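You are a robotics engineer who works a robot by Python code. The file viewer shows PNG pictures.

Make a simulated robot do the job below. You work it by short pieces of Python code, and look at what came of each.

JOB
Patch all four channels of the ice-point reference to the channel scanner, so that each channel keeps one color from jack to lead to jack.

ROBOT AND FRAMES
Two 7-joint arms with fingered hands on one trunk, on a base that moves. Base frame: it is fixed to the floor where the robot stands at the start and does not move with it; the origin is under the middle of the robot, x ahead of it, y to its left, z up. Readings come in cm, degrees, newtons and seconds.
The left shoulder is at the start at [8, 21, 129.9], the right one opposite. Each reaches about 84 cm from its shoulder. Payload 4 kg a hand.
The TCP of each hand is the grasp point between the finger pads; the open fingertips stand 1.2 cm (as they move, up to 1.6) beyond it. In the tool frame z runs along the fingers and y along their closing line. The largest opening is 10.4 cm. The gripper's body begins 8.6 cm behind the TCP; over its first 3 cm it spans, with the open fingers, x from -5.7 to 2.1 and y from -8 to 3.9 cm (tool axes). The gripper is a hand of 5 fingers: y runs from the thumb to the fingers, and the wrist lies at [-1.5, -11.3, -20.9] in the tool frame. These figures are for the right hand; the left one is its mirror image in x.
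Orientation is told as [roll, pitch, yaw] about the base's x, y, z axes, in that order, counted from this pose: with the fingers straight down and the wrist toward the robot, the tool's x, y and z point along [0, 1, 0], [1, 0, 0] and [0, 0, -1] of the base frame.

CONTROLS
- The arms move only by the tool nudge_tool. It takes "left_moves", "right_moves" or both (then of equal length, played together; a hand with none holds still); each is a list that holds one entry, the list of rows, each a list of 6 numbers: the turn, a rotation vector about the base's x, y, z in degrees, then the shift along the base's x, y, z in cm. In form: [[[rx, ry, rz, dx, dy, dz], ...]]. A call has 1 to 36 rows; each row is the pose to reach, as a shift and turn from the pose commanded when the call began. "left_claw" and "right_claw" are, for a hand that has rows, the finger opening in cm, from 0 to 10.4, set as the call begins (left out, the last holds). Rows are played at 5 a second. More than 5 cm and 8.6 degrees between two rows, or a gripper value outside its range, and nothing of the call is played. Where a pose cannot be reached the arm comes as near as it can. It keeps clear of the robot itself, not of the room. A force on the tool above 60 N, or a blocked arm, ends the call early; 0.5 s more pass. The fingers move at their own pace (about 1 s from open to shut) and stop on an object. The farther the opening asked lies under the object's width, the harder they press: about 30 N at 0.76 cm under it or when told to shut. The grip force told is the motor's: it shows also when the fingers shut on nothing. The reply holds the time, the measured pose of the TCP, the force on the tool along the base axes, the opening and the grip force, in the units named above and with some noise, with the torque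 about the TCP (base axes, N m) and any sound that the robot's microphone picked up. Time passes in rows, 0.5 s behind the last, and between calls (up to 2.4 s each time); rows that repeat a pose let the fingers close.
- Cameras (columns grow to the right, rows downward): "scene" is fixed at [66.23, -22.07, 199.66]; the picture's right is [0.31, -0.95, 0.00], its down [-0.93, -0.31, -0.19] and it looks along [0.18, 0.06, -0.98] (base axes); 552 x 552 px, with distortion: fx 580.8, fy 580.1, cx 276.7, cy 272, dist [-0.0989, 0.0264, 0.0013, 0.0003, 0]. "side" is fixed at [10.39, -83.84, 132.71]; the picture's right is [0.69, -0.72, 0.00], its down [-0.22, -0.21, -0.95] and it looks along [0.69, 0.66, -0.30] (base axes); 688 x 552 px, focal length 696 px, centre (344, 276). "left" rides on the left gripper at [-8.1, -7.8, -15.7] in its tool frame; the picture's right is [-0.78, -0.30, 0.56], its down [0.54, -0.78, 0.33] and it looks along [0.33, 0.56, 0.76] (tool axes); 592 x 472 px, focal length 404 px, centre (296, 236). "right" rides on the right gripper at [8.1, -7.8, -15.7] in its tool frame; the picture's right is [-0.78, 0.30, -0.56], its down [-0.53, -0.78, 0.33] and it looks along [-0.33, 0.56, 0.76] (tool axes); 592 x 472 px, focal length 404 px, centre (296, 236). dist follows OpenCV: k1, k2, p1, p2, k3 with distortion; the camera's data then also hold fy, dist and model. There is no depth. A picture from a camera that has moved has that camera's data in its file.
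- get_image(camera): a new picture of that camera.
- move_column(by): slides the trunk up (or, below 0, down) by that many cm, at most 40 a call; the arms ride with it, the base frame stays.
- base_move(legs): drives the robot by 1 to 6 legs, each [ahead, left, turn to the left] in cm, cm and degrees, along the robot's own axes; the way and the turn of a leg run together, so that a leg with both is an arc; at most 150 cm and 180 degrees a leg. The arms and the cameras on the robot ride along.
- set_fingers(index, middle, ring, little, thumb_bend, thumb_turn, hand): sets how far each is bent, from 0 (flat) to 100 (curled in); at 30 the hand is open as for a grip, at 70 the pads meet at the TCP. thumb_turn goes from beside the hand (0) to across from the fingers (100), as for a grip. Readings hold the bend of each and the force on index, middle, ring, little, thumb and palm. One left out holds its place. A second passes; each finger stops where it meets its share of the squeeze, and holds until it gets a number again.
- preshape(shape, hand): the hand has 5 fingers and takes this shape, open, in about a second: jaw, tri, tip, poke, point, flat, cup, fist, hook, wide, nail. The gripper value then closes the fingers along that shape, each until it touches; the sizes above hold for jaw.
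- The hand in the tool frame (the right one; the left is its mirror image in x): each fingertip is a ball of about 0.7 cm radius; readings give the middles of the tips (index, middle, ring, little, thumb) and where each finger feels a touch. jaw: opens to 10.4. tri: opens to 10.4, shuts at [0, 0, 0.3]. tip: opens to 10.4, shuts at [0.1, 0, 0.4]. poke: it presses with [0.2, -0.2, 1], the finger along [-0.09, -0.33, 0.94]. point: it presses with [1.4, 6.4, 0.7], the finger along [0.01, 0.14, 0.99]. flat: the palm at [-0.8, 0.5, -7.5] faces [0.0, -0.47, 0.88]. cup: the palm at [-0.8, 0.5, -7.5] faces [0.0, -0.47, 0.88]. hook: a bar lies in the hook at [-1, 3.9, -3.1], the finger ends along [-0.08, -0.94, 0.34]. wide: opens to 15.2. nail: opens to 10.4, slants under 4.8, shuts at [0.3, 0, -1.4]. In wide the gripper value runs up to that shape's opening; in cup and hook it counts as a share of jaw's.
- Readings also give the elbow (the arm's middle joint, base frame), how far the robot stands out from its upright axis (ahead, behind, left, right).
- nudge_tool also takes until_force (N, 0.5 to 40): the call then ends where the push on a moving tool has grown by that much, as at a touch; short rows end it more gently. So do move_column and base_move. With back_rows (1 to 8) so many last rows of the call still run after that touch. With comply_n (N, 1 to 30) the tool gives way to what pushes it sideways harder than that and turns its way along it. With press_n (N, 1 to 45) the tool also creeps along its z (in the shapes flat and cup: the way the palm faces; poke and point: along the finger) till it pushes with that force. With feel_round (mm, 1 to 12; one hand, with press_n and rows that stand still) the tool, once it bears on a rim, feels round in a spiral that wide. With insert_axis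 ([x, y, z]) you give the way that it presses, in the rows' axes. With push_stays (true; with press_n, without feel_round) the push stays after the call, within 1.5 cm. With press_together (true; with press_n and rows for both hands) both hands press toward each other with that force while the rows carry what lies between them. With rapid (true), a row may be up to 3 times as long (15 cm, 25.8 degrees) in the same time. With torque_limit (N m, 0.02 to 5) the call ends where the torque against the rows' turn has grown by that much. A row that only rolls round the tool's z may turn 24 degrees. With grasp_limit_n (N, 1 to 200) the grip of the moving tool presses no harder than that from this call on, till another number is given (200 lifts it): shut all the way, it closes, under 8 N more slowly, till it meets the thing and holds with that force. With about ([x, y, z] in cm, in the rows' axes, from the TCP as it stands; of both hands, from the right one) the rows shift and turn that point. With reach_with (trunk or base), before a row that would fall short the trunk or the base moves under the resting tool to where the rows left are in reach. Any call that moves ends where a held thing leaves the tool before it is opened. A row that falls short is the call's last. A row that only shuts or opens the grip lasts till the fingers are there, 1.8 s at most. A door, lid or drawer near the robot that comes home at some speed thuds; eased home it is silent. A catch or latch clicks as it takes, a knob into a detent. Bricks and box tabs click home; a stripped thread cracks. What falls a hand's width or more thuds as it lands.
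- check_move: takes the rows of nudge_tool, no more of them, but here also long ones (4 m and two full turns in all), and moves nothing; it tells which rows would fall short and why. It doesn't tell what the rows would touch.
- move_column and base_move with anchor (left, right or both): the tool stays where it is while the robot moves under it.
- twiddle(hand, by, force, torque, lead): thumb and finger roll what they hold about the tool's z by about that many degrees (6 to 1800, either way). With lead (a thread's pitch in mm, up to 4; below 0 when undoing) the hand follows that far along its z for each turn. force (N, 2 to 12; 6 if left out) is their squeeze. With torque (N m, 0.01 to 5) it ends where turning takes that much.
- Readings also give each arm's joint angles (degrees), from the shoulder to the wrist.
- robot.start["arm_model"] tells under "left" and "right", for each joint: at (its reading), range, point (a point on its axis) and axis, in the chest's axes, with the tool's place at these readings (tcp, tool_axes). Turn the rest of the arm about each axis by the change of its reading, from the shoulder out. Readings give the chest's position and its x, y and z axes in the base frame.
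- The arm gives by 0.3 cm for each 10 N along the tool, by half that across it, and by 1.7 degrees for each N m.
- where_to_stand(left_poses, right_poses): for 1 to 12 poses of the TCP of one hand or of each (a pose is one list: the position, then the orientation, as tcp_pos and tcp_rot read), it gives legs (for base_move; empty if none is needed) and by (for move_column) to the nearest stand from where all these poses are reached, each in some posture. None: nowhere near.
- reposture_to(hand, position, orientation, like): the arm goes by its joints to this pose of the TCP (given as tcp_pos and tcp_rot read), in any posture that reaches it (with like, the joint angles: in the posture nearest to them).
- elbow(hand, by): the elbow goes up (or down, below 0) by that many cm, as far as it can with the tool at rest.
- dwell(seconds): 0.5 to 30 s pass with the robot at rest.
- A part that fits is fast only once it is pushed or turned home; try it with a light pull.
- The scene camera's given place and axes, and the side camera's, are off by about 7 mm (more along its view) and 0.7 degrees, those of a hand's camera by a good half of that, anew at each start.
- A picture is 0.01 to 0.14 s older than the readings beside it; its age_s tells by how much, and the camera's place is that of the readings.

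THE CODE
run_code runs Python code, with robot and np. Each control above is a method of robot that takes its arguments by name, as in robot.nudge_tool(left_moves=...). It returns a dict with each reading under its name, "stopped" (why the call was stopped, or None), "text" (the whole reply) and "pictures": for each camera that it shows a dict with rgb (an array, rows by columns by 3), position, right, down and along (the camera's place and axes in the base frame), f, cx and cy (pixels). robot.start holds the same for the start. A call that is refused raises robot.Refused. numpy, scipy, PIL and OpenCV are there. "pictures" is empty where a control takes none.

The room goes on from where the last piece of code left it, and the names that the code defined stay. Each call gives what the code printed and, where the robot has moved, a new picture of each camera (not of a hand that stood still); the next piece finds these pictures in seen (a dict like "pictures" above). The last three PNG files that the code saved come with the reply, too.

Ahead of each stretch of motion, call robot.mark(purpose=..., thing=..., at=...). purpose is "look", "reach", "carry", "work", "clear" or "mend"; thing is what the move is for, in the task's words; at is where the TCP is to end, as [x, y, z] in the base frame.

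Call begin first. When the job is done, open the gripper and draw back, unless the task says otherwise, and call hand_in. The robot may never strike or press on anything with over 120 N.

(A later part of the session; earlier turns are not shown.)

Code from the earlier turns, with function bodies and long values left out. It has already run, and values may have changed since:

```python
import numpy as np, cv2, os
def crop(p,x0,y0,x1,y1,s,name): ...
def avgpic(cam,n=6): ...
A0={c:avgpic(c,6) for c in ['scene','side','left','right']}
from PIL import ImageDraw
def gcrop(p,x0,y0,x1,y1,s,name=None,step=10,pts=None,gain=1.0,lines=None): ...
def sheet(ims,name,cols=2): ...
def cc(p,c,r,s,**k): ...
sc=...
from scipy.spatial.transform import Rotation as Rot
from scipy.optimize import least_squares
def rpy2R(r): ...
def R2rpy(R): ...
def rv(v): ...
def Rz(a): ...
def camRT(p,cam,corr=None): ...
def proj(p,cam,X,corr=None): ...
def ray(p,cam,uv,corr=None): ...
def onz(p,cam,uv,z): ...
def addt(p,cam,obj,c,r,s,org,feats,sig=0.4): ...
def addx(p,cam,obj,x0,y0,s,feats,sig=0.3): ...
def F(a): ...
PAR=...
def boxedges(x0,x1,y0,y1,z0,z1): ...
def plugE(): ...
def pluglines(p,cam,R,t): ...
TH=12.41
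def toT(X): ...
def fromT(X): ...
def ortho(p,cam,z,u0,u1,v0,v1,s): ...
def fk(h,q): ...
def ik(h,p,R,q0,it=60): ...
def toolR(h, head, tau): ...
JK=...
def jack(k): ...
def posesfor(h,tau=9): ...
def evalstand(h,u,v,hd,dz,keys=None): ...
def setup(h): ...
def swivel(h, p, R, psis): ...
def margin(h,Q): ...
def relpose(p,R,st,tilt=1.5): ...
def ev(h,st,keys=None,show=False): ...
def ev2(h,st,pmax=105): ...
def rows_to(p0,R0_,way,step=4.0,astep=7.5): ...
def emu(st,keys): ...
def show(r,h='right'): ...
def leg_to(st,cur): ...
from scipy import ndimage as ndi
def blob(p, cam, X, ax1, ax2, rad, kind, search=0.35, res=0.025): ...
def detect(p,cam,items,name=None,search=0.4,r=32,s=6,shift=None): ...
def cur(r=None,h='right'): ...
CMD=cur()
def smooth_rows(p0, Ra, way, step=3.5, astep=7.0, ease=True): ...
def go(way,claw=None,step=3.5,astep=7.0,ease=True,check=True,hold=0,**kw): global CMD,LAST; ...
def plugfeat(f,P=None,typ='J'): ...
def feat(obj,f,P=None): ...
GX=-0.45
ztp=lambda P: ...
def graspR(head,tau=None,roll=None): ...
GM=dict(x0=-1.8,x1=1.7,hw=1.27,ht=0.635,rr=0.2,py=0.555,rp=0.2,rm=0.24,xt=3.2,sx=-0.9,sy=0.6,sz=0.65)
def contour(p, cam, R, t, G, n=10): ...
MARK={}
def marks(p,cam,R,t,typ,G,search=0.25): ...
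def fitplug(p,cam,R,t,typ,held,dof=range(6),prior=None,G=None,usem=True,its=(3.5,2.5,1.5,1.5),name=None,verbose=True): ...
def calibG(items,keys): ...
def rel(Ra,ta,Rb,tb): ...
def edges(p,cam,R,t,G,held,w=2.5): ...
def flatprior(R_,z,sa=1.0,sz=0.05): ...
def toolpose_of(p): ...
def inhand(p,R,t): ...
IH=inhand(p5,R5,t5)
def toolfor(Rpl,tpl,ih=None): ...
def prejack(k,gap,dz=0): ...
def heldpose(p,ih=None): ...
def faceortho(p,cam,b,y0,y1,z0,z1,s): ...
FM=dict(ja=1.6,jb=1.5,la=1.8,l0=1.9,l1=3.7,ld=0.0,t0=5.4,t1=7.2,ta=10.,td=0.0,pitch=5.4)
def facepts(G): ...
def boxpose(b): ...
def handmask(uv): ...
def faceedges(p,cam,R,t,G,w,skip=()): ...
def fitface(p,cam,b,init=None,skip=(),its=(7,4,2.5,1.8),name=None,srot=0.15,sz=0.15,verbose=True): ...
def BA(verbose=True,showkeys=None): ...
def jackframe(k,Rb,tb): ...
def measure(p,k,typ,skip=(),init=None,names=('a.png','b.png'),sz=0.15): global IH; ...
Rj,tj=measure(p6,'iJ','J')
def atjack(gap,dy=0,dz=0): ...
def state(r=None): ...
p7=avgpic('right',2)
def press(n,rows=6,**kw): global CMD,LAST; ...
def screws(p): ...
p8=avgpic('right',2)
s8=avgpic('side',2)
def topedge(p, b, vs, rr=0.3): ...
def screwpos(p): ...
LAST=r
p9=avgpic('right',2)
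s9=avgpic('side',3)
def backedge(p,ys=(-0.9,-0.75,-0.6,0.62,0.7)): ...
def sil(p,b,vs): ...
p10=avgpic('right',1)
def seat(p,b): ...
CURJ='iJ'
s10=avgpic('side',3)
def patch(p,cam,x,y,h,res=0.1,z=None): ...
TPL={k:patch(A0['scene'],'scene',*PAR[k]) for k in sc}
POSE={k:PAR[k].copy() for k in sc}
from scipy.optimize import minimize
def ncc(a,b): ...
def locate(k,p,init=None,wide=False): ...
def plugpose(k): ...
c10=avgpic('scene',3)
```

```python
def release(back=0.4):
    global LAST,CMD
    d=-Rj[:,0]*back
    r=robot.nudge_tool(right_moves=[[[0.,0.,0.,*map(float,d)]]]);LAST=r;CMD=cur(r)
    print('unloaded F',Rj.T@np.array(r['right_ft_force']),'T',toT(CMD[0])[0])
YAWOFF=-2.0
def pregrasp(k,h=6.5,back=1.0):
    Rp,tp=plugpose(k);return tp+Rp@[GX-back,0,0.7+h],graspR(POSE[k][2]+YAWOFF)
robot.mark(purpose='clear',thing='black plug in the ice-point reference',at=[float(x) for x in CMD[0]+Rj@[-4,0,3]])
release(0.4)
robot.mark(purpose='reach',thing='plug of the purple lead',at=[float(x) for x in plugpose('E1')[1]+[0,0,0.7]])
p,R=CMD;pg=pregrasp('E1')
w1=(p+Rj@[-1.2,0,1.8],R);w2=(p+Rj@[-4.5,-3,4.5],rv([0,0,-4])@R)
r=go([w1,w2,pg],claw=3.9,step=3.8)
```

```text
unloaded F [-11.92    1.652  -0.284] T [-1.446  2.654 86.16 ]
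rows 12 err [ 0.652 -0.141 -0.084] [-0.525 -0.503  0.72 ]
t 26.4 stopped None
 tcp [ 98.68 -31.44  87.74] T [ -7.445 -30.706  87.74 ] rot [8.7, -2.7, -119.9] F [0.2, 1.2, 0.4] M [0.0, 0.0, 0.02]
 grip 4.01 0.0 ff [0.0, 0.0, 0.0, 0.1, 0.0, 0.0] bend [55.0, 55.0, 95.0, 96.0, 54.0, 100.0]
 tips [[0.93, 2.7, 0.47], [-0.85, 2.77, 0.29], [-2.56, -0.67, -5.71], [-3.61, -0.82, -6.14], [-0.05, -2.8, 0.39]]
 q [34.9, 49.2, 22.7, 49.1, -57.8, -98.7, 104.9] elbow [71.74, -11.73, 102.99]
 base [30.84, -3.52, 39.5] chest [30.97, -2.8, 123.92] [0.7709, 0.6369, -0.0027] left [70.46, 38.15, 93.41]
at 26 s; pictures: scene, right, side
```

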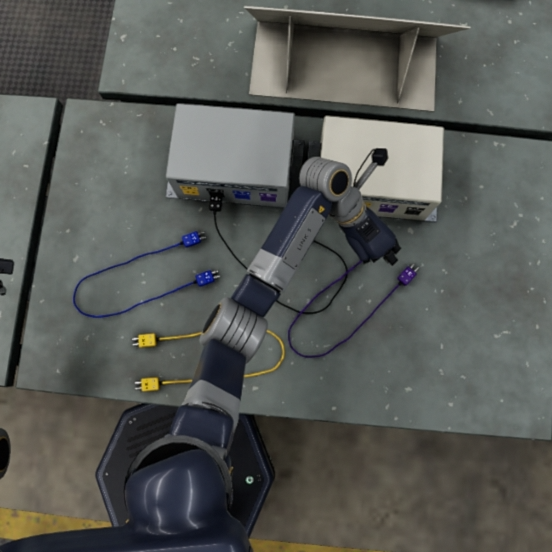

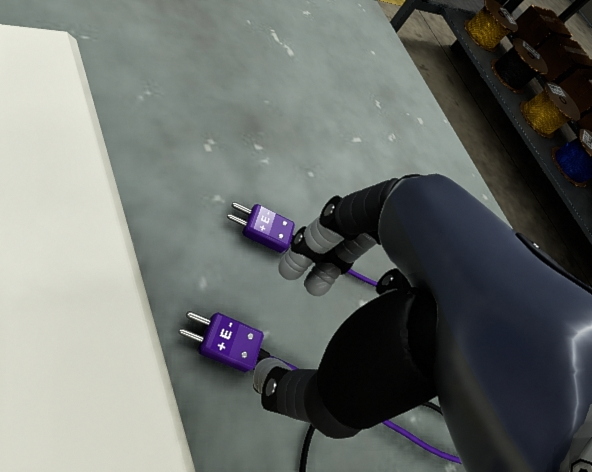

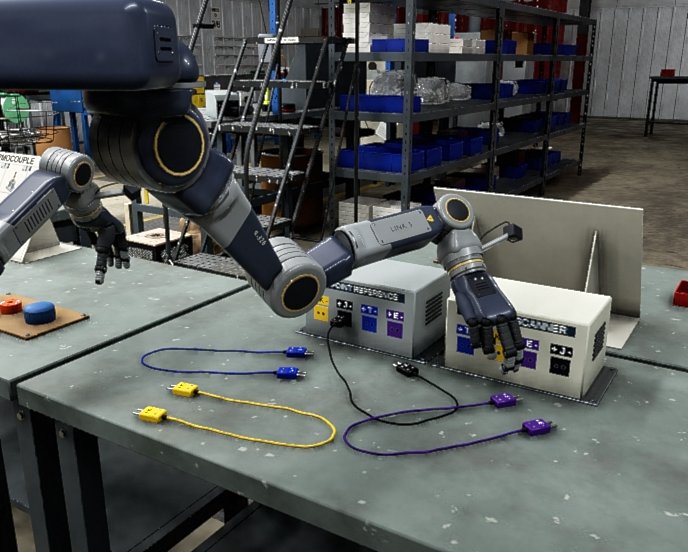

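```python
CMD=cur()
def seatlines(p,cam,k):
    Rb=Rz(PAR[JK[k][0]][2]);return pluglines(p,cam,Rb,jack(k)+Rb@[-1.7,0,0])
c11=avgpic('scene',3);s11=avgpic('side',3)
sheet([cc(c11,proj(c11,'scene',jack('iJ'))[0]+[0,5],20,16,gain=1.8,lines=seatlines(c11,'scene','iJ')),cc(s11,proj(s11,'side',jack('iJ'))[0]+[-5,3],20,16,gain=1.8,lines=seatlines(s11,'side','iJ'))],'b.png',2)
p11=avgpic('right',2)
def lying(p,k,name='a.png',learn=True):
    Rp,tp=plugpose(k);typ=k[0]
    R1,t1=fitplug(p,'right',Rp,tp,typ,False,dof=[2,3,4],usem=False,its=(5,3.5,2,1.5),name=name)
    print(k,'change',rel(Rp,tp,R1,t1))
    mk=marks(p,'right',R1,t1,typ,GM);d={m[0]:tuple(map(float,(m[1]+m[3])[:2])) for m in mk if m[0] in 'pm'};print(d)
    if learn and len(d)==2 and typ not in MARK: MARK[typ]=d
    POSE[k]=np.array([t1[0],t1[1],np.degrees(np.arctan2(R1[1,0],R1[0,0]))]);return R1,t1
R1,t1=lying(p11,'E1')
```

```text
fit n 85 2 rms 0.62 sd [0.246 0.006 0.005] marks [-0.5 -0.6 -0.   0.3]
E1 change [ 0.     0.     1.061  0.199 -0.097  0.   ]
{'p': (0.5799410667270524, 0.6819926752429504), 'm': (0.5333751855418065, -0.7724718086887173)}
at 26 s; pictures: b.png, a.png
```

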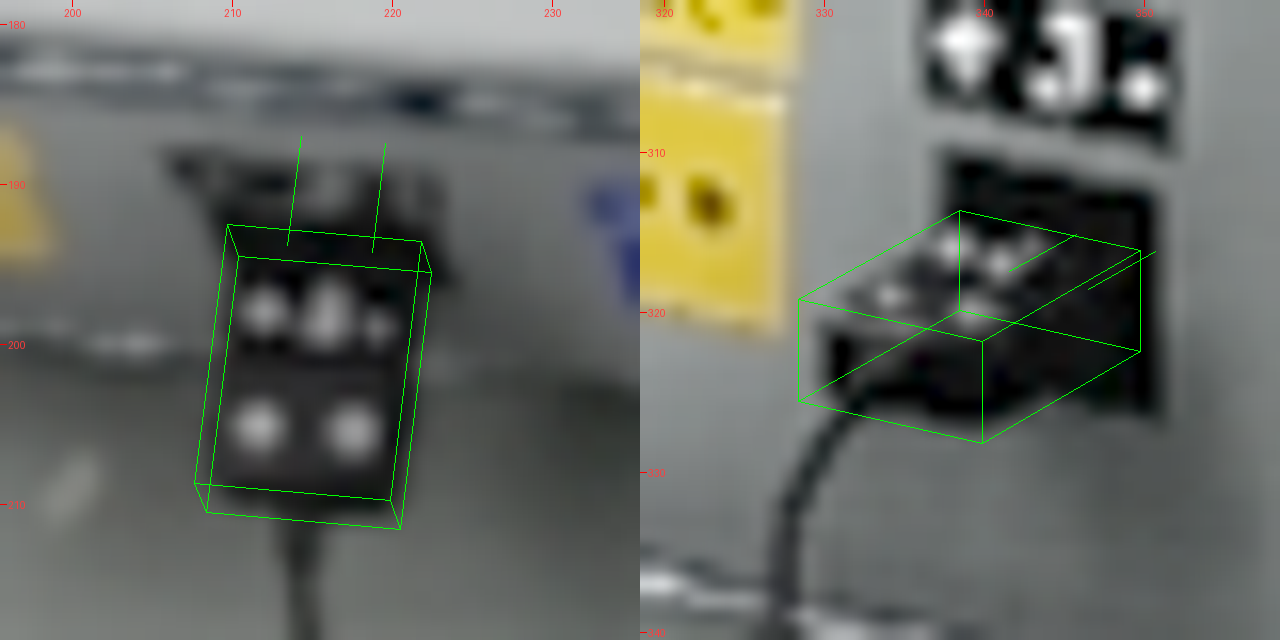

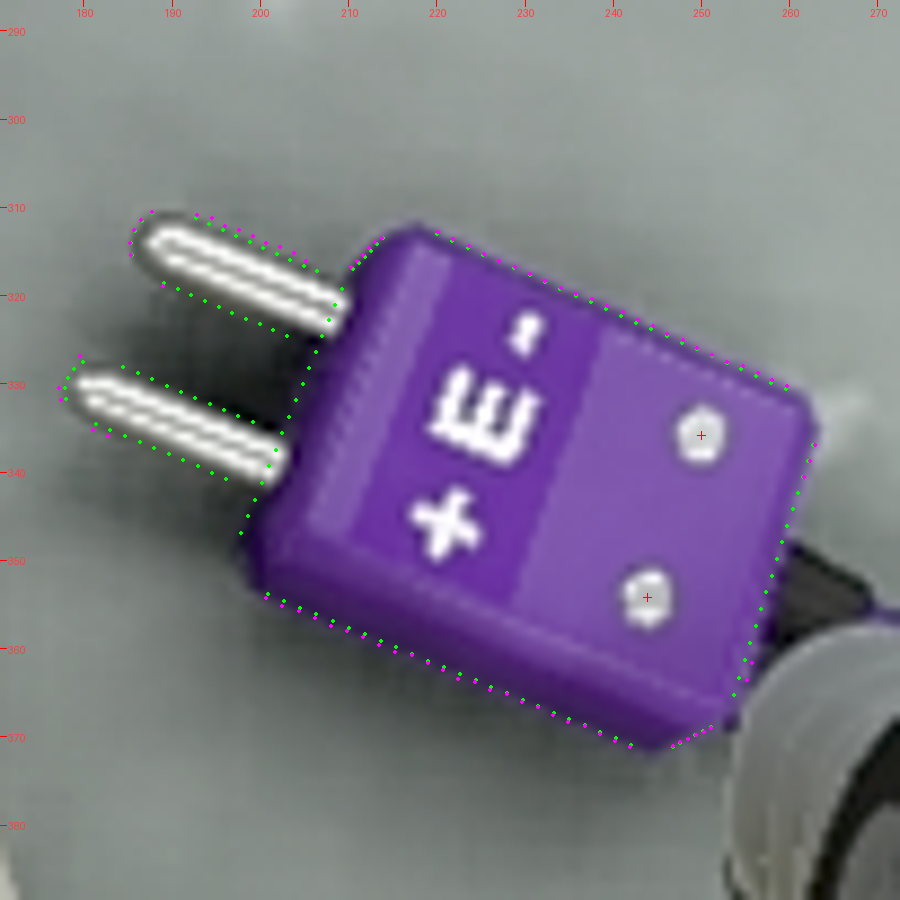

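```python
GX=-0.5
def grab(k,z=81.38,close=True):
    Rp,tp=plugpose(k);g=tp+Rp@[GX,0,0];Rg=graspR(POSE[k][2]+YAWOFF)
    r=go([(np.r_[g[:2],z+2.5],Rg),(np.r_[g[:2],z],Rg)],step=2.4)
    ff=r['right_finger forces']
    if max(ff)>6 or r['right_ft_force'][2]>8: print('touch too hard; not closed');return None
    pa=avgpic('right',1)
    if close: shut()
    return pa
def shut():
    global LAST
    r=robot.nudge_tool(right_moves=[[[0.]*6]],right_claw=0);LAST=r;show(r)
pa=grab('E1')
pb=avgpic('right',2)
sheet([gcrop(pp,190,230,360,400,5,gain=1.5) for pp in(pa,pb)],'a.png',2)
```

```text
rows 4 err [0.124 0.183 0.12 ] [-0.    -0.     0.027]
t 27.5 stopped None
 tcp [ 99.11 -31.76  81.5 ] T [ -7.094 -31.111  81.5  ] rot [8.0, -2.5, -119.5] F [-0.1, -0.2, 0.0] M [0.03, -0.01, 0.03]
 grip 4.01 0.1 ff [0.0, 0.0, 0.0, 0.1, 0.0, 0.0] bend [55.0, 55.0, 95.0, 96.0, 54.0, 100.0]
 tips [[0.93, 2.7, 0.47], [-0.85, 2.77, 0.29], [-2.56, -0.67, -5.71], [-3.61, -0.82, -6.14], [-0.05, -2.8, 0.39]]
 q [37.3, 48.9, 23.0, 37.3, -56.9, -90.5, 112.5] elbow [71.56, -12.4, 102.62]
 base [30.84, -3.52, 39.5] chest [30.99, -2.81, 123.92] [0.7709, 0.6369, -0.0027] left [70.48, 38.14, 93.42]
t 29.0 stopped None
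 tcp [ 99.11 -31.75  81.51] T [ -7.092 -31.101  81.51 ] rot [8.0, -2.5, -119.5] F [0.7, -0.1, 0.1] M [0.01, -0.01, 0.02]
 grip 1.75 29.9 ff [14.5, 13.3, 0.0, 0.0, 27.9, 0.0] bend [63.0, 63.0, 98.0, 99.0, 62.0, 100.0]
 tips [[0.83, 1.55, 0.37], [-0.86, 1.58, 0.28], [-2.57, -0.65, -6.01], [-3.67, -0.83, -6.46], [0.01, -1.74, 0.27]]
 q [37.3, 48.9, 23.1, 37.4, -56.9, -90.5, 112.4] elbow [71.56, -12.4, 102.62]
 base [30.84, -3.52, 39.5] chest [30.98, -2.82, 123.92] [0.7709, 0.6369, -0.0026] left [70.48, 38.13, 93.42]
at 29 s; pictures: scene, right, side, a.png
```

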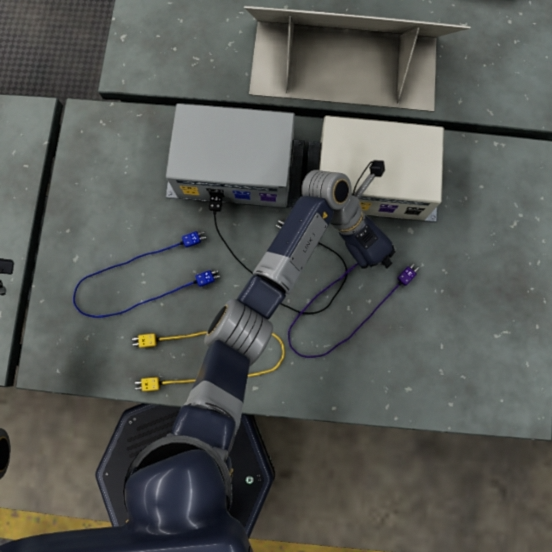

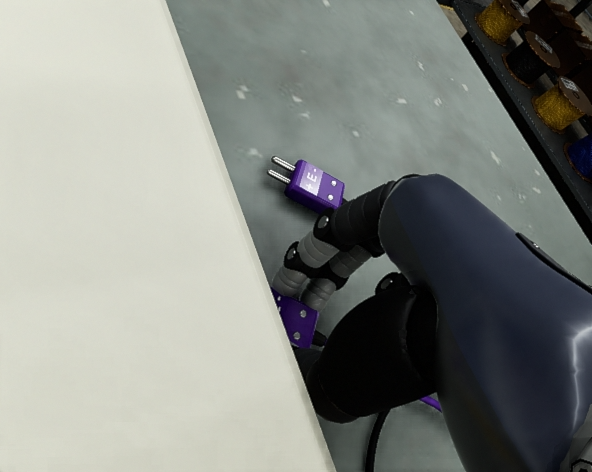

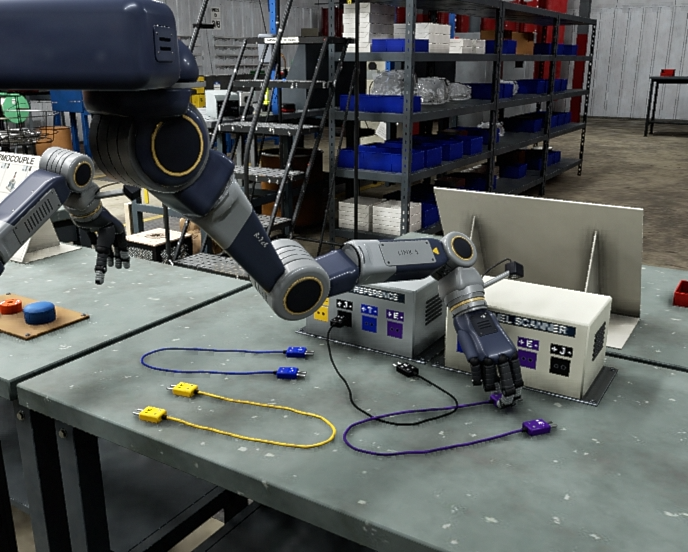

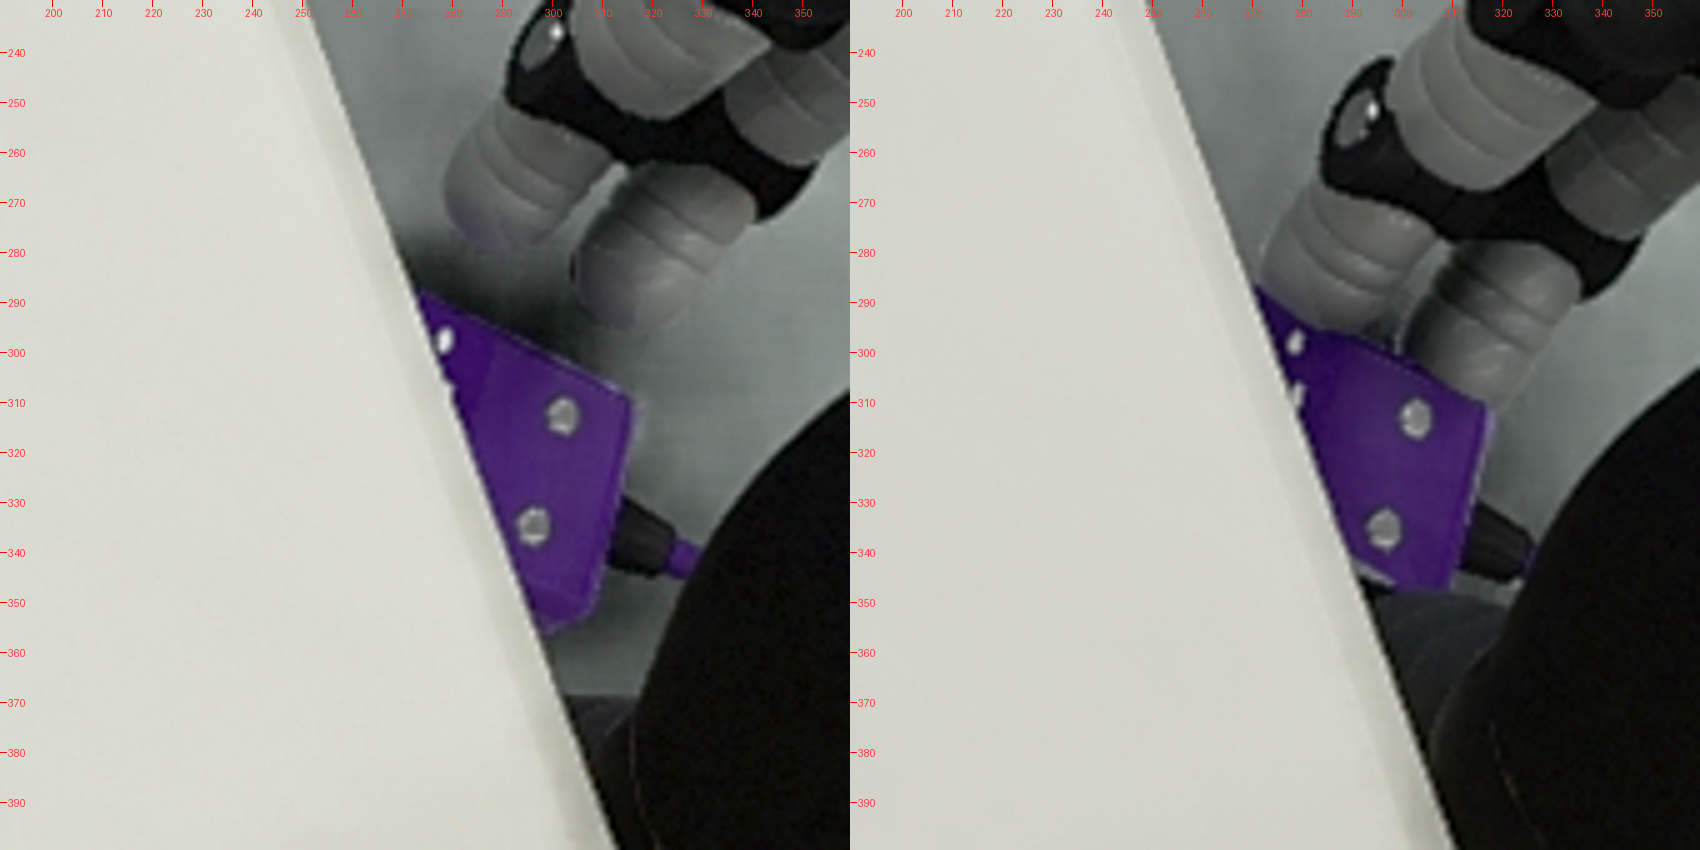

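```python
USED={'iJ'}
def fitfaces(p,its=(7,4,2.5,1.8),name=None,srot=0.12,sz=0.15,verbose=True):
    cam='right';Rc,tc=camRT(p,cam);x=np.zeros(6);Rt=Rz(TH)
    def pose(x,b):
        Rb,tb=boxpose(b);D=rv(x[:3]);return D@Rb,tc+D@(tb-tc)+Rt@x[3:]
    for w in its:
        data=[]
        for b in('ice','scn'):
            skip=[f'j{JK[k][1]}' for k in USED if JK[k][0]==b]
            E,X,tags=faceedges(p,cam,*pose(x,b),FM,w,skip)
            if len(E)>3: data.append((b,X[[e[0] for e in E]],np.array([e[1] for e in E]),np.array([e[2] for e in E])))
        def res(x):
            rr=[]
            for b,X,U,N in data:
                R1,t1=pose(x,b);r=(((proj(p,cam,X@R1.T+t1)-U)*N).sum(1)+PAR['bias'][0])/0.5;c=max(1.5,w*0.8)
                rr.append(np.sign(r)*np.sqrt(np.log1p((r/c)**2))*c)
            return np.concatenate(rr+[x[:3]/srot,x[3:]/[0.4,0.4,sz]])
        s=least_squares(res,x);x=s.x
    if verbose: print('  face n',[(d[0],len(d[1])) for d in data],'rms',np.sqrt(np.mean(s.fun**2)).round(2),'x',s.x,'sd',np.sqrt(np.diag(np.linalg.inv(s.jac.T@s.jac))))
    if name:
        u=np.concatenate([proj(p,cam,d[1]@pose(x,d[0])[0].T+pose(x,d[0])[1]) for d in data]);U=np.concatenate([d[2] for d in data])
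        x0,y0=np.maximum(u.min(0)-10,0).astype(int);x1,y1=(u.max(0)+10).astype(int);s_=min(1000/(x1-x0),1000/(y1-y0))
        im=gcrop(p,x0,y0,x1,y1,s_,gain=1.3,step=50);d=ImageDraw.Draw(im)
        for arr,c in((u,(0,255,0)),(U,(255,0,255))):
            for q in arr: a,b_=(q[0]+.5-x0)*s_,(q[1]+.5-y0)*s_;d.ellipse([a-1.2,b_-1.2,a+1.2,b_+1.2],fill=c)
        im.save(name)
    return {b:pose(x,b) for b in('ice','scn')}
def measure(p,k,typ,names=('a.png','b.png')):
    global IH,Rj,tj,CURJ
    Rh,th=heldpose(p)
    pr=lambda R1,t1: rel(Rh,th,R1,t1)/[4,4,8,0.4,0.4,0.2]
    Rp_,tp_=fitplug(p,'right',Rh,th,typ,True,name=names[0],its=(5,4,3,2,1.5,1.5),prior=pr);print(' plug change in hand',rel(Rh,th,Rp_,tp_))
    IH=inhand(p,Rp_,tp_)
    Rj,tj=jackframe(k,*fitfaces(p,name=names[1])[JK[k][0]]);CURJ=k
    print(' plug in jack frame: rot',rel(Rj,tj,Rp_,tp_)[:3],'tip mid',Rj.T@(tp_+Rp_@[3.2,0,0]-tj),' jack vs model',Rz(TH).T@(tj-jack(k)))
    pt,Rt=toolpose_of(p);pc,Rc=cur();print(' picture pose - reading',Rz(TH).T@(pt-pc),Rot.from_matrix(Rt@Rc.T).as_rotvec(degrees=True),' reading - cmd',Rz(TH).T@(pc-CMD[0]))
IH0=IH
def carry(k,mid=None,thing='',gap=6.5,lift=3.5):
    global IH
    tgt=prejack(k,gap,0.1)
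    robot.mark(purpose='carry',thing=thing,at=[float(x) for x in prejack(k,-1.5)[0]])
    p,R=CMD;way=[(p+Rz(TH)@[-0.7,0,lift],R)]
    for f,u,v,z in (mid or []):
        w=Rot.from_matrix(tgt[1]@R.T).as_rotvec(degrees=True);way.append((fromT([u,v,z]),rv(w*f)@R))
    return go(way+[tgt],step=3.3)
r=carry('iE',[(0.55,-11,-20,89)],'plug of the purple lead to the purple jack of the ice-point reference')
pm=avgpic('right',3);measure(pm,'iE','E')
```

```text
rows 10 err [0.091 0.061 0.252] [ 0.126  0.345 -0.006]
t 31.5 stopped None
 tcp [91.37 -9.93 86.43] T [-9.962 -8.127 86.43 ] rot [8.6, 0.5, -80.4] F [1.1, 0.4, -0.4] M [-0.02, -0.01, -0.02]
 grip 1.61 30.3 ff [15.4, 14.2, 0.0, 0.0, 29.6, 0.1] bend [64.0, 63.0, 100.0, 100.0, 62.0, 100.0]
 tips [[1.14, 1.48, 0.4], [-0.93, 1.62, 0.24], [-2.48, -0.5, -6.63], [-3.67, -0.69, -7.08], [-0.07, -1.77, 0.29]]
 q [6.3, 22.6, 14.0, 86.9, -44.1, -103.2, 90.9] elbow [57.95, -8.39, 95.33]
 base [30.84, -3.52, 39.5] chest [30.93, -2.77, 123.92] [0.771, 0.6369, -0.0026] left [70.46, 38.14, 93.42]
  fit n 61 4 rms 0.63 sd [0.663 0.511 0.233 0.018 0.026 0.054] marks [ 1.   1.5 -0.6  0.  -0.1  0.1 -0.  -4.5]
 plug change in hand [ 1.315  0.566  1.881  0.102 -0.002 -0.046]
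  face n [('ice', 74), ('scn', 46)] rms 0.47 x [ 0.066 -0.057  0.096 -0.041 -0.086 -0.025] sd [0.081 0.048 0.025 0.017 0.026 0.033]
 plug in jack frame: rot [1.362 0.74  1.734] tip mid [-6.362  0.239  0.094]  jack vs model [-0.006 -0.063 -0.026]
 picture pose - reading [-0.069  0.024 -0.21 ] [-0.055 -0.22  -0.042]  reading - cmd [0.102 0.04  0.252]
at 32 s; pictures: scene, right, side, a.png, b.png
```

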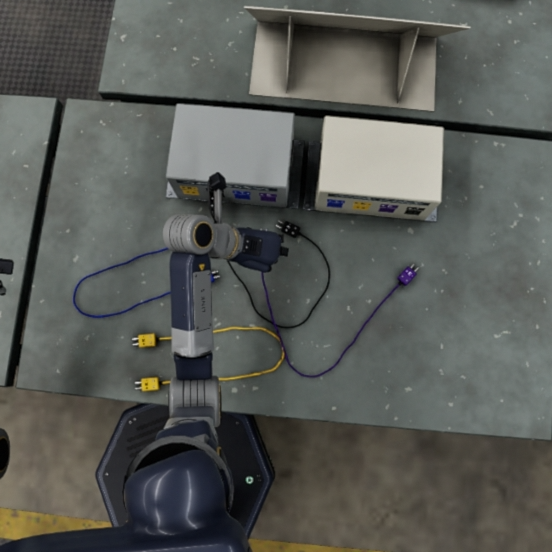

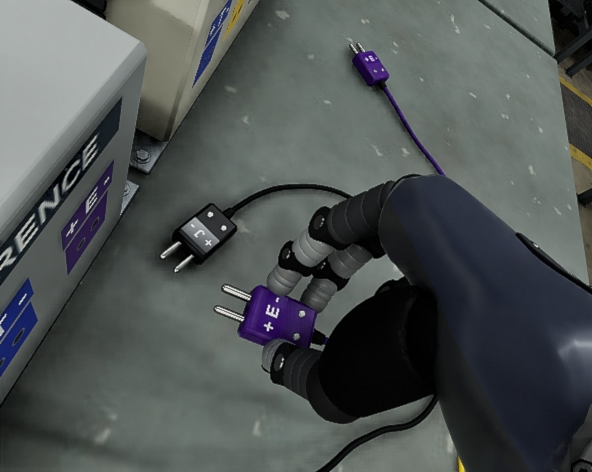

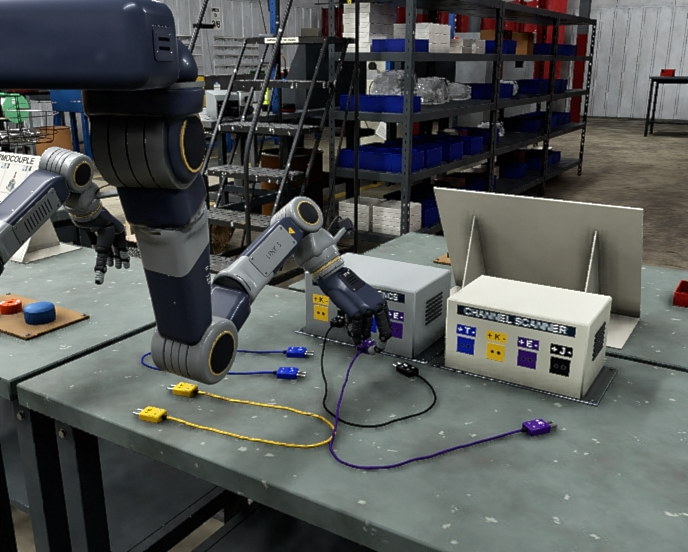

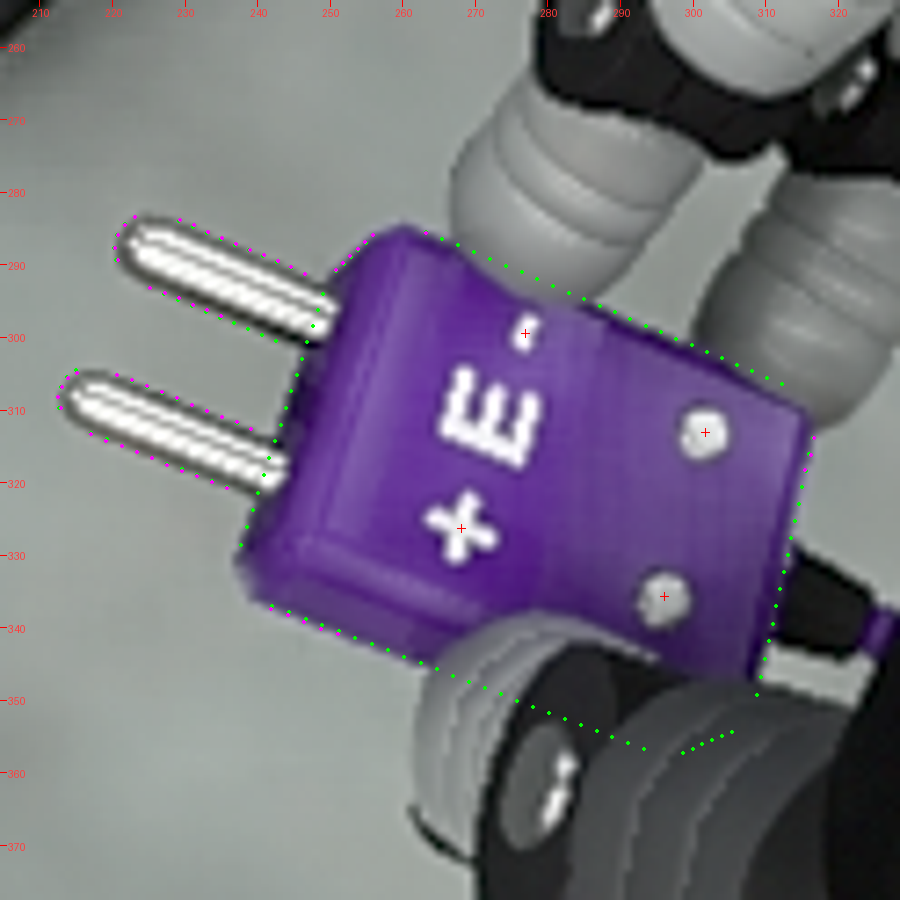

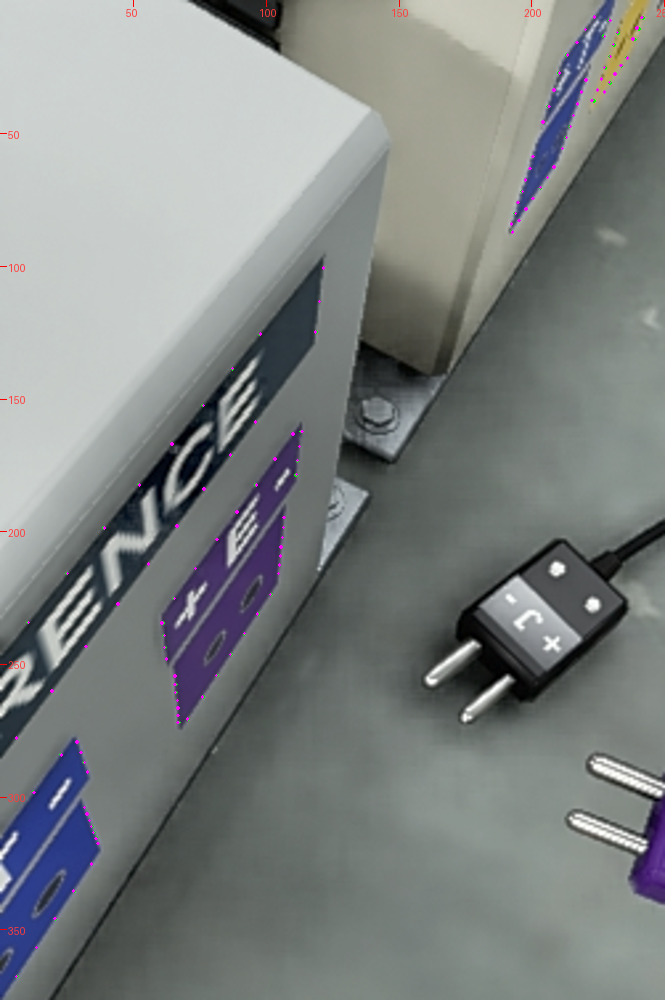

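```python
def rowsfor(poses):
    p0,Ra=CMD
    return [[*map(float,Rot.from_matrix(R@Ra.T).as_rotvec(degrees=True)),*map(float,p-p0)] for p,R in poses]
def play(poses,**kw):
    global LAST,CMD
    rows=rowsfor(poses);t=robot.check_move(right_moves=[rows])['text']
    if 'every row is in reach' not in t: print(t);raise RuntimeError('not in reach')
    r=robot.nudge_tool(right_moves=[rows],**kw);LAST=r;CMD=cur(r) if r['stopped'] else poses[-1];show(r);state();return r
def feed(p,depth=0.6):
    global CMD
    CMD=toolpose_of(p);p0,Ra=CMD
    Rp_,tp_=heldpose(p);g0=-(Rj.T@(tp_+Rp_@[3.2,0,0]-tj))[0]
    gaps=list(np.linspace(g0,0.9,int(np.ceil((g0-0.9)/0.5))+1)[1:])+list(np.linspace(0.9,-depth,6)[1:])
    pa,Rb=atjack(g0);w=Rot.from_matrix(Ra@Rb.T).as_rotvec(degrees=True);poses=[]
    for g in gaps:
        f=np.clip((g-2.2)/(g0-2.2),0,1);f=f*f*(3-2*f);pp,RR=atjack(g);poses.append((pp+(p0-pa)*f,rv(w*f)@RR))
    return play(poses,until_force=6)
def home(force=19,d0=0.6,d1=2.9):
    ds=[d0+0.35,d0+0.7,d0+1.0];ds+=list(np.arange(ds[-1]+0.2,d1+0.01,0.2))
    return play([atjack(-d) for d in ds],until_force=force)
robot.mark(purpose='work',thing='push the purple plug into the purple jack of the ice-point reference',at=[float(x) for x in atjack(-1.5)[0]])
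r=feed(pm)
if not r['stopped'] and abs((Rj.T@np.array(r['right_ft_force']))[0])<3:
    r=home()
pe=avgpic('right',1);seat(pe,'ice')
```

```text
t 35.0 stopped None
 tcp [97.81 -8.73 86.11] T [-3.414 -8.339 86.11 ] rot [9.5, -0.8, -82.1] F [-3.2, -3.1, -0.1] M [-0.08, 0.03, -0.06]
 grip 1.61 30.0 ff [15.7, 12.4, 0.0, 0.0, 27.3, 0.0] bend [63.0, 63.0, 100.0, 100.0, 62.0, 100.0]
 tips [[0.85, 1.57, 0.45], [-0.7, 1.64, 0.39], [-2.48, -0.5, -6.63], [-3.67, -0.69, -7.08], [-0.13, -1.76, 0.3]]
 q [9.5, 34.5, 13.7, 68.9, -47.1, -97.6, 94.9] elbow [63.28, -5.82, 97.83]
 base [30.84, -3.52, 39.4] chest [30.97, -2.82, 123.89] [0.7711, 0.6367, -0.0022] left [70.43, 38.11, 93.45]
 => tip in jack frame [ 0.267 -0.113  0.012] rot [0.111 0.123 0.079] F [-3.789 -2.344 -0.093] M [-0.072  0.046 -0.06 ]
["right joints allow a turn about the tool's z of: [90.0, -270.0]"]
 box edge 0.355 back edge [-4.449 -4.459 -4.474] -> back of plug at -4.814
at 35 s; pictures: scene, right, side
```

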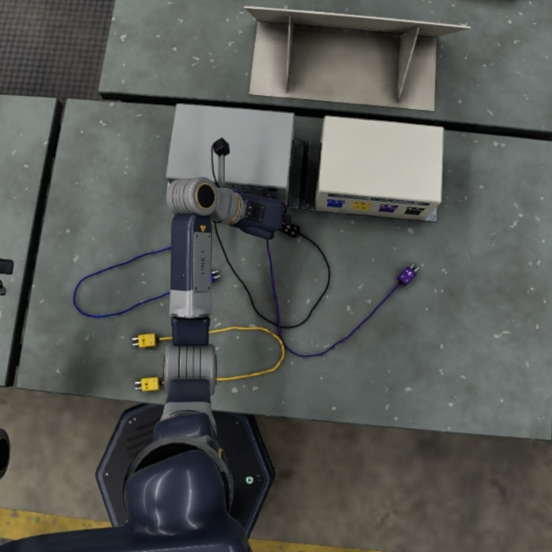

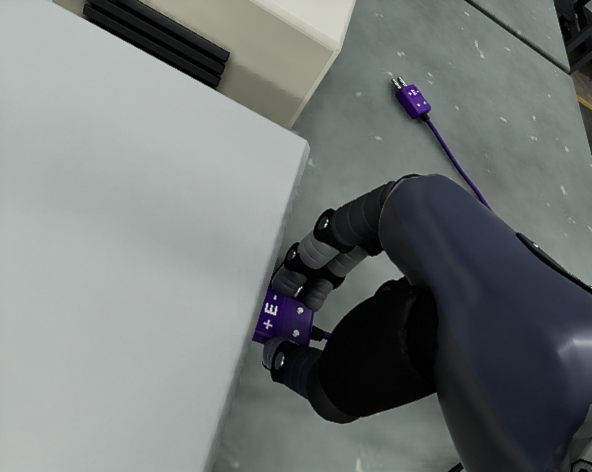

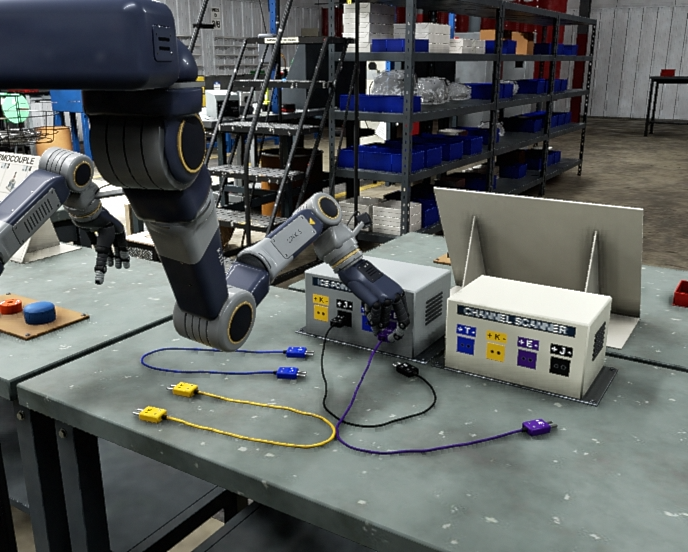

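```python
pe=avgpic('right',2)
pt,Rt=toolpose_of(pe);print(Rj.T@(pt-CMD[0]),Rot.from_matrix(Rt@CMD[1].T).as_rotvec(degrees=True))
us,o=sil(pe,'ice',[-11,-10,-9,-8,-7,-6,-5,-4,-2,0]);print(us[::10]);print(o[:,::10].round().astype(int))
print(screwpos(pe),backedge(pe))
Rh,th=heldpose(pe);print([(m[0],m[3]) for m in marks(pe,'right',Rh,th,'E',GM,0.5)])
gcrop(pe,220,120,400,400,4.5,'a.png',gain=1.5,lines=pluglines(pe,'right',Rh,th)+[proj(pe,'right',np.array([feat('ice','FL'),feat('ice','FR'),feat('ice','BR')]))])
se=avgpic('side',3);cc(se,proj(se,'side',jack('iE'))[0]+[-5,3],22,20,gain=1.8,name='b.png',pts=[proj(se,'side',jack('iE')+Rj@[-4.1+d,y,0.63])[0] for y in(0.6,-0.6) for d in(0,0.5)])
```

```text
[-0.261 -0.002  0.01 ] [0.117 0.126 0.247]
[-0.35 -0.3  -0.25 -0.2  -0.15 -0.1  -0.05  0.    0.05  0.1   0.15  0.2   0.25  0.3   0.35  0.4   0.45]
[[119 120 120 120 119 117 114 114 113 109 126 140 137 136 151 178 185]
 [119 118 117 116 116 114 113 112 112 112 130 124 129 130 152 175 183]
 [113 114 112 113 112 112 109 108 105  99 107 119 119 124 144 173 180]
 [105 103 102 104 103 103 102 102 102 102  86 107 110 120 144 167 174]
 [  4   3   6   2   0  39  62  63  67  68  99 105 109 119 149 161 168]
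 [ 29  26  23  24  23  22  23  33  10  10  86  92  97 106 137 148 160]
 [ 35  37  35 101  66  33  34  34  33  27  93  93 101 112 151 165 170]
 [ 47  68  97  94  94  92  91  89  87  77  89  99 103 113 153 162 169]
 [ 95  96  95  94  94  95  97  97  97  96  90  96 107 128 154 159 164]
 [ 74  91 100 108 119 146 159 167 167 168 169 170 170 170 169 170 169]]
[array([-3.703,  0.444,  0.634]), array([-3.631, -0.727,  0.635])] [-4.449 -4.459 -4.469 -4.568 -4.554]
[('s+', array([ 0.061, -0.15 ,  0.   ])), ('s-', array([ 0.127, -0.126,  0.   ])), ('p', array([ 0.061, -0.097,  0.   ])), ('m', array([ 0.129, -0.033,  0.   ]))]
at 35 s; pictures: a.png, b.png
```

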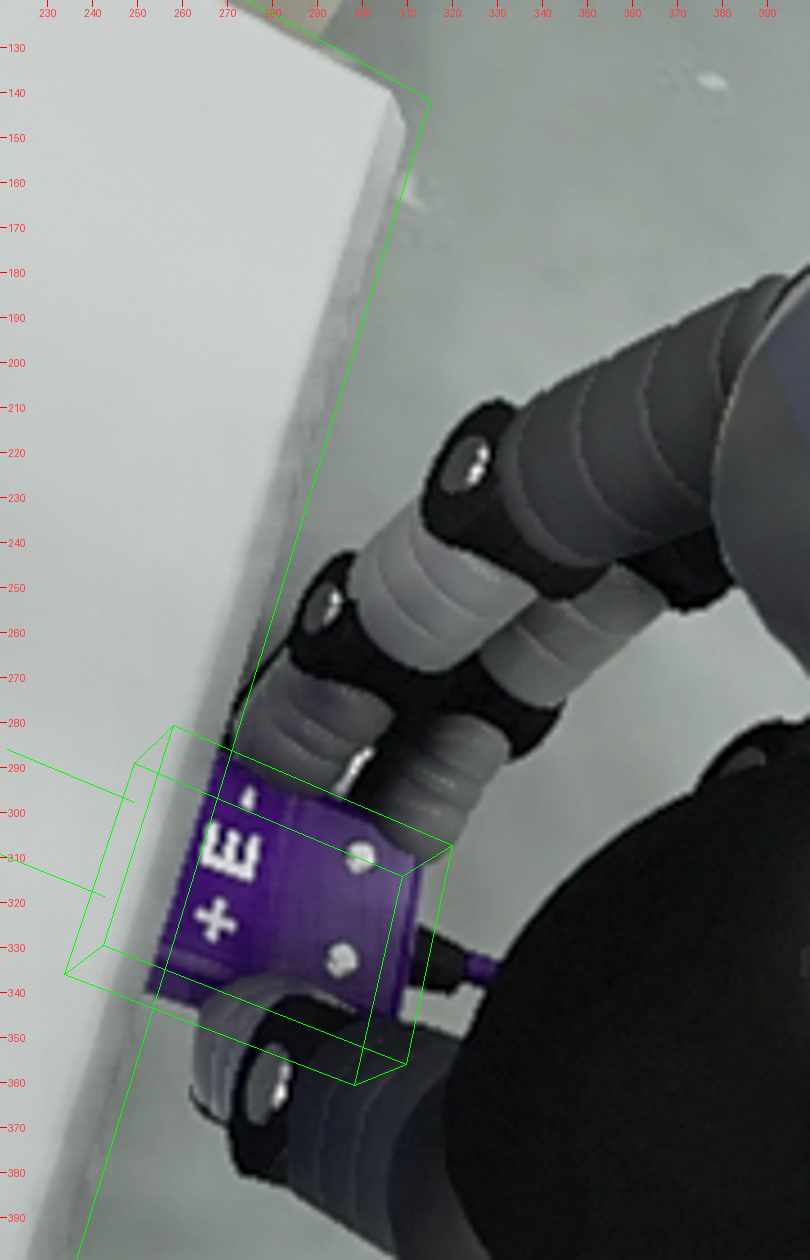

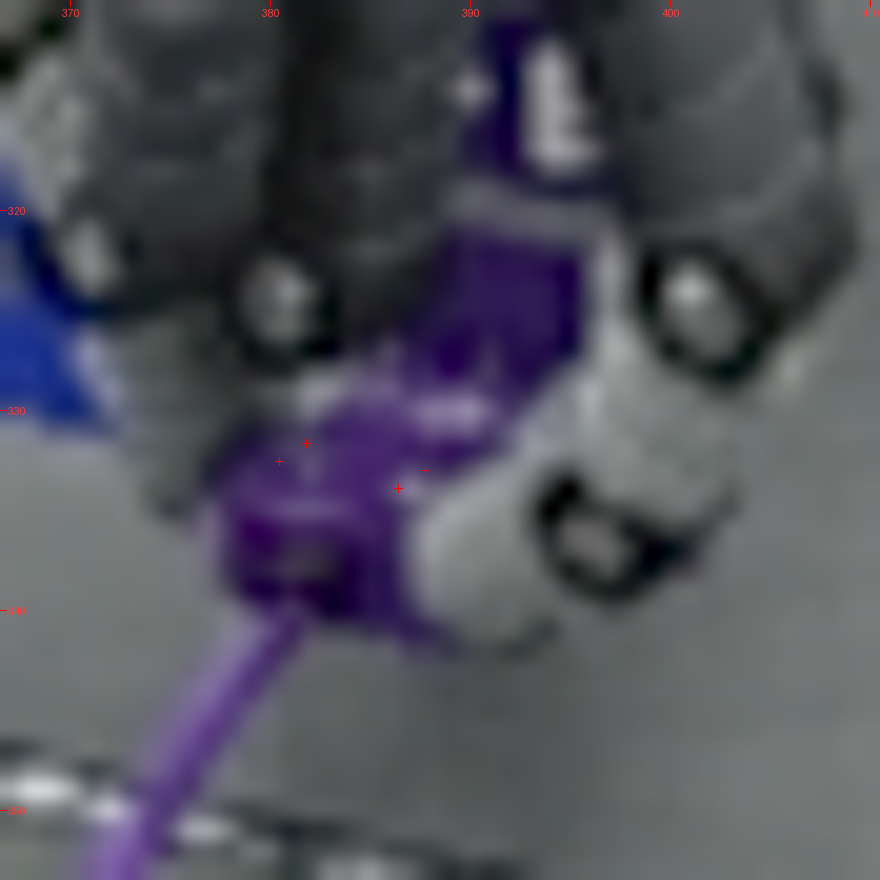

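```python
tj=tj+Rj@[0.1,-0.1,0]
r=play([atjack(-d) for d in(0.7,0.9,1.1,1.3)],until_force=7)
pe=avgpic('right',2)
def depth(pe):
    us,o=sil(pe,JK[CURJ][0],np.array([-1,-0.5,0,0.5,1,1.5,2])+(1.5-JK[CURJ][1])*5.4)
    m=np.median(o,0);g=np.gradient(ndi.gaussian_filter1d(m,2));k=np.where(g>0.6*g.max())[0][0]
    while k<len(g)-1 and g[k+1]>g[k]:k+=1
    off=(Rj.T@(tj-jack(CURJ)))[0];be=backedge(pe)[:3]+off
    print(' box edge',us[k].round(3),'back edge',be,'-> depth',(np.median(be)-us[k]+4.96).round(3));print(m[::10].round())
depth(pe)
```

```text
t 36.0 stopped None
 tcp [98.43 -8.42 86.3 ] T [-2.742 -8.17  86.3  ] rot [9.5, -1.0, -82.2] F [-8.2, -2.5, 1.2] M [-0.06, 0.03, -0.04]
 grip 1.61 29.6 ff [15.4, 12.8, 0.0, 0.0, 28.1, 0.1] bend [64.0, 63.0, 100.0, 100.0, 62.0, 100.0]
 tips [[0.83, 1.52, 0.34], [-0.77, 1.59, 0.29], [-2.48, -0.5, -6.63], [-3.67, -0.69, -7.08], [-0.24, -1.75, 0.38]]
 q [10.0, 35.8, 13.7, 66.8, -47.4, -97.1, 95.5] elbow [63.96, -5.82, 98.43]
 base [30.84, -3.52, 39.5] chest [31.05, -2.97, 123.98] [0.771, 0.6369, -0.0018] left [70.46, 38.06, 93.4]
 => tip in jack frame [0.839 0.149 0.2  ] rot [-0.089  0.139 -0.021] F [-8.544 -0.686  1.211] M [-0.052  0.042 -0.04 ]
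["right joints allow a turn about the tool's z of: [90.0, -270.0]"]
 box edge -0.295 back edge [-3.935 -3.95  -3.98 ] -> depth 1.305
[  5.   8.  27.  52.  49.  49.  51.  42.  83.  97.  95. 102. 138. 153. 160. 164. 164.]
at 36 s; pictures: scene, right, side
```

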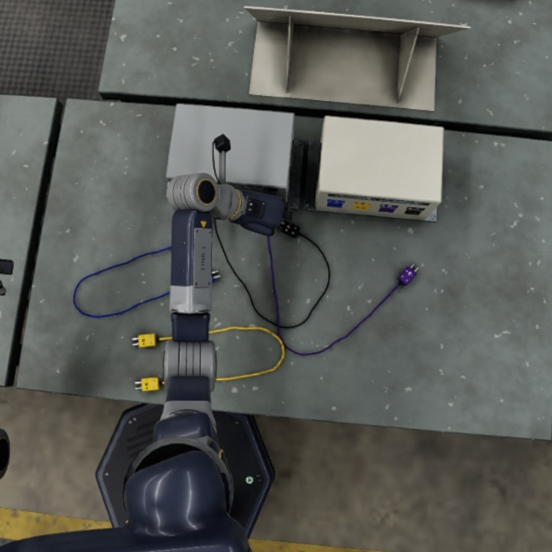

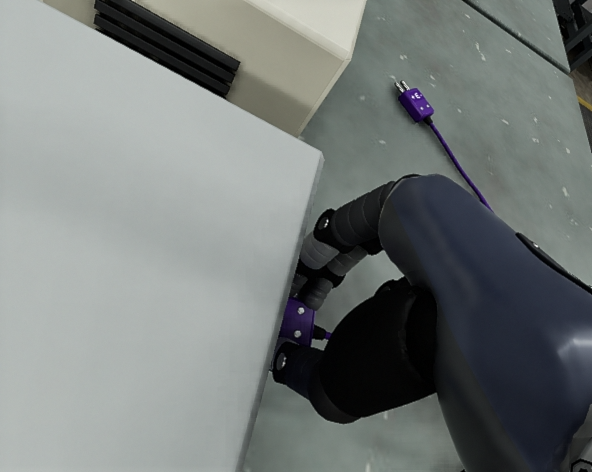

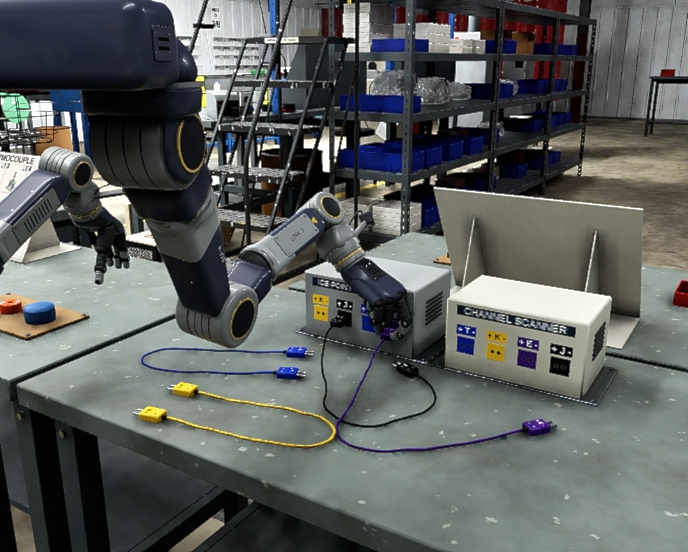

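```python
r=play([atjack(-d) for d in(1.6,1.9,2.15,2.35,2.55,2.7)],until_force=12)
pe=avgpic('right',2);depth(pe)
```

```text
t 37.5 stopped stopped in row 5 (right hand): the force on the tool changed by as much as was asked; the commanded pose now lies on the row's line, as far along as the tool got
 tcp [98.93 -8.28 86.33] T [-2.224 -8.141 86.33 ] rot [9.2, -1.1, -82.3] F [-1.0, 0.9, 0.5] M [-0.1, -0.07, -0.01]
 grip 1.6 30.0 ff [15.0, 14.0, 0.0, 0.0, 29.5, 0.1] bend [64.0, 63.0, 100.0, 100.0, 62.0, 100.0]
 tips [[1.03, 1.43, 0.44], [-1.03, 1.61, 0.45], [-2.48, -0.5, -6.63], [-3.67, -0.69, -7.08], [-0.59, -1.7, 0.13]]
 q [10.3, 37.2, 13.7, 64.9, -47.6, -96.9, 95.8] elbow [64.47, -5.66, 98.88]
 base [30.86, -3.52, 39.5] chest [30.99, -2.83, 123.91] [0.7706, 0.6373, -0.0025] left [70.49, 38.11, 93.38]
 => tip in jack frame [1.354 0.171 0.209] rot [-0.164  0.446 -0.127] F [-0.784  1.094  0.5  ] M [-0.113 -0.047 -0.01 ]
["right joints allow a turn about the tool's z of: [80.0, -270.0]", "stopped in row 5 (right hand): the force on the tool changed by as much as was asked; the commanded pose now lies on the row's line, as far along as the tool got"]
 box edge -0.155 back edge [-2.926 -2.931 -3.816] -> depth 2.184
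[ 17.  18.   8.   8.  28.  26.  20.  14.  59.  76.  72.  86. 131. 146. 150. 154. 155.]
at 38 s; pictures: scene, right, side
```

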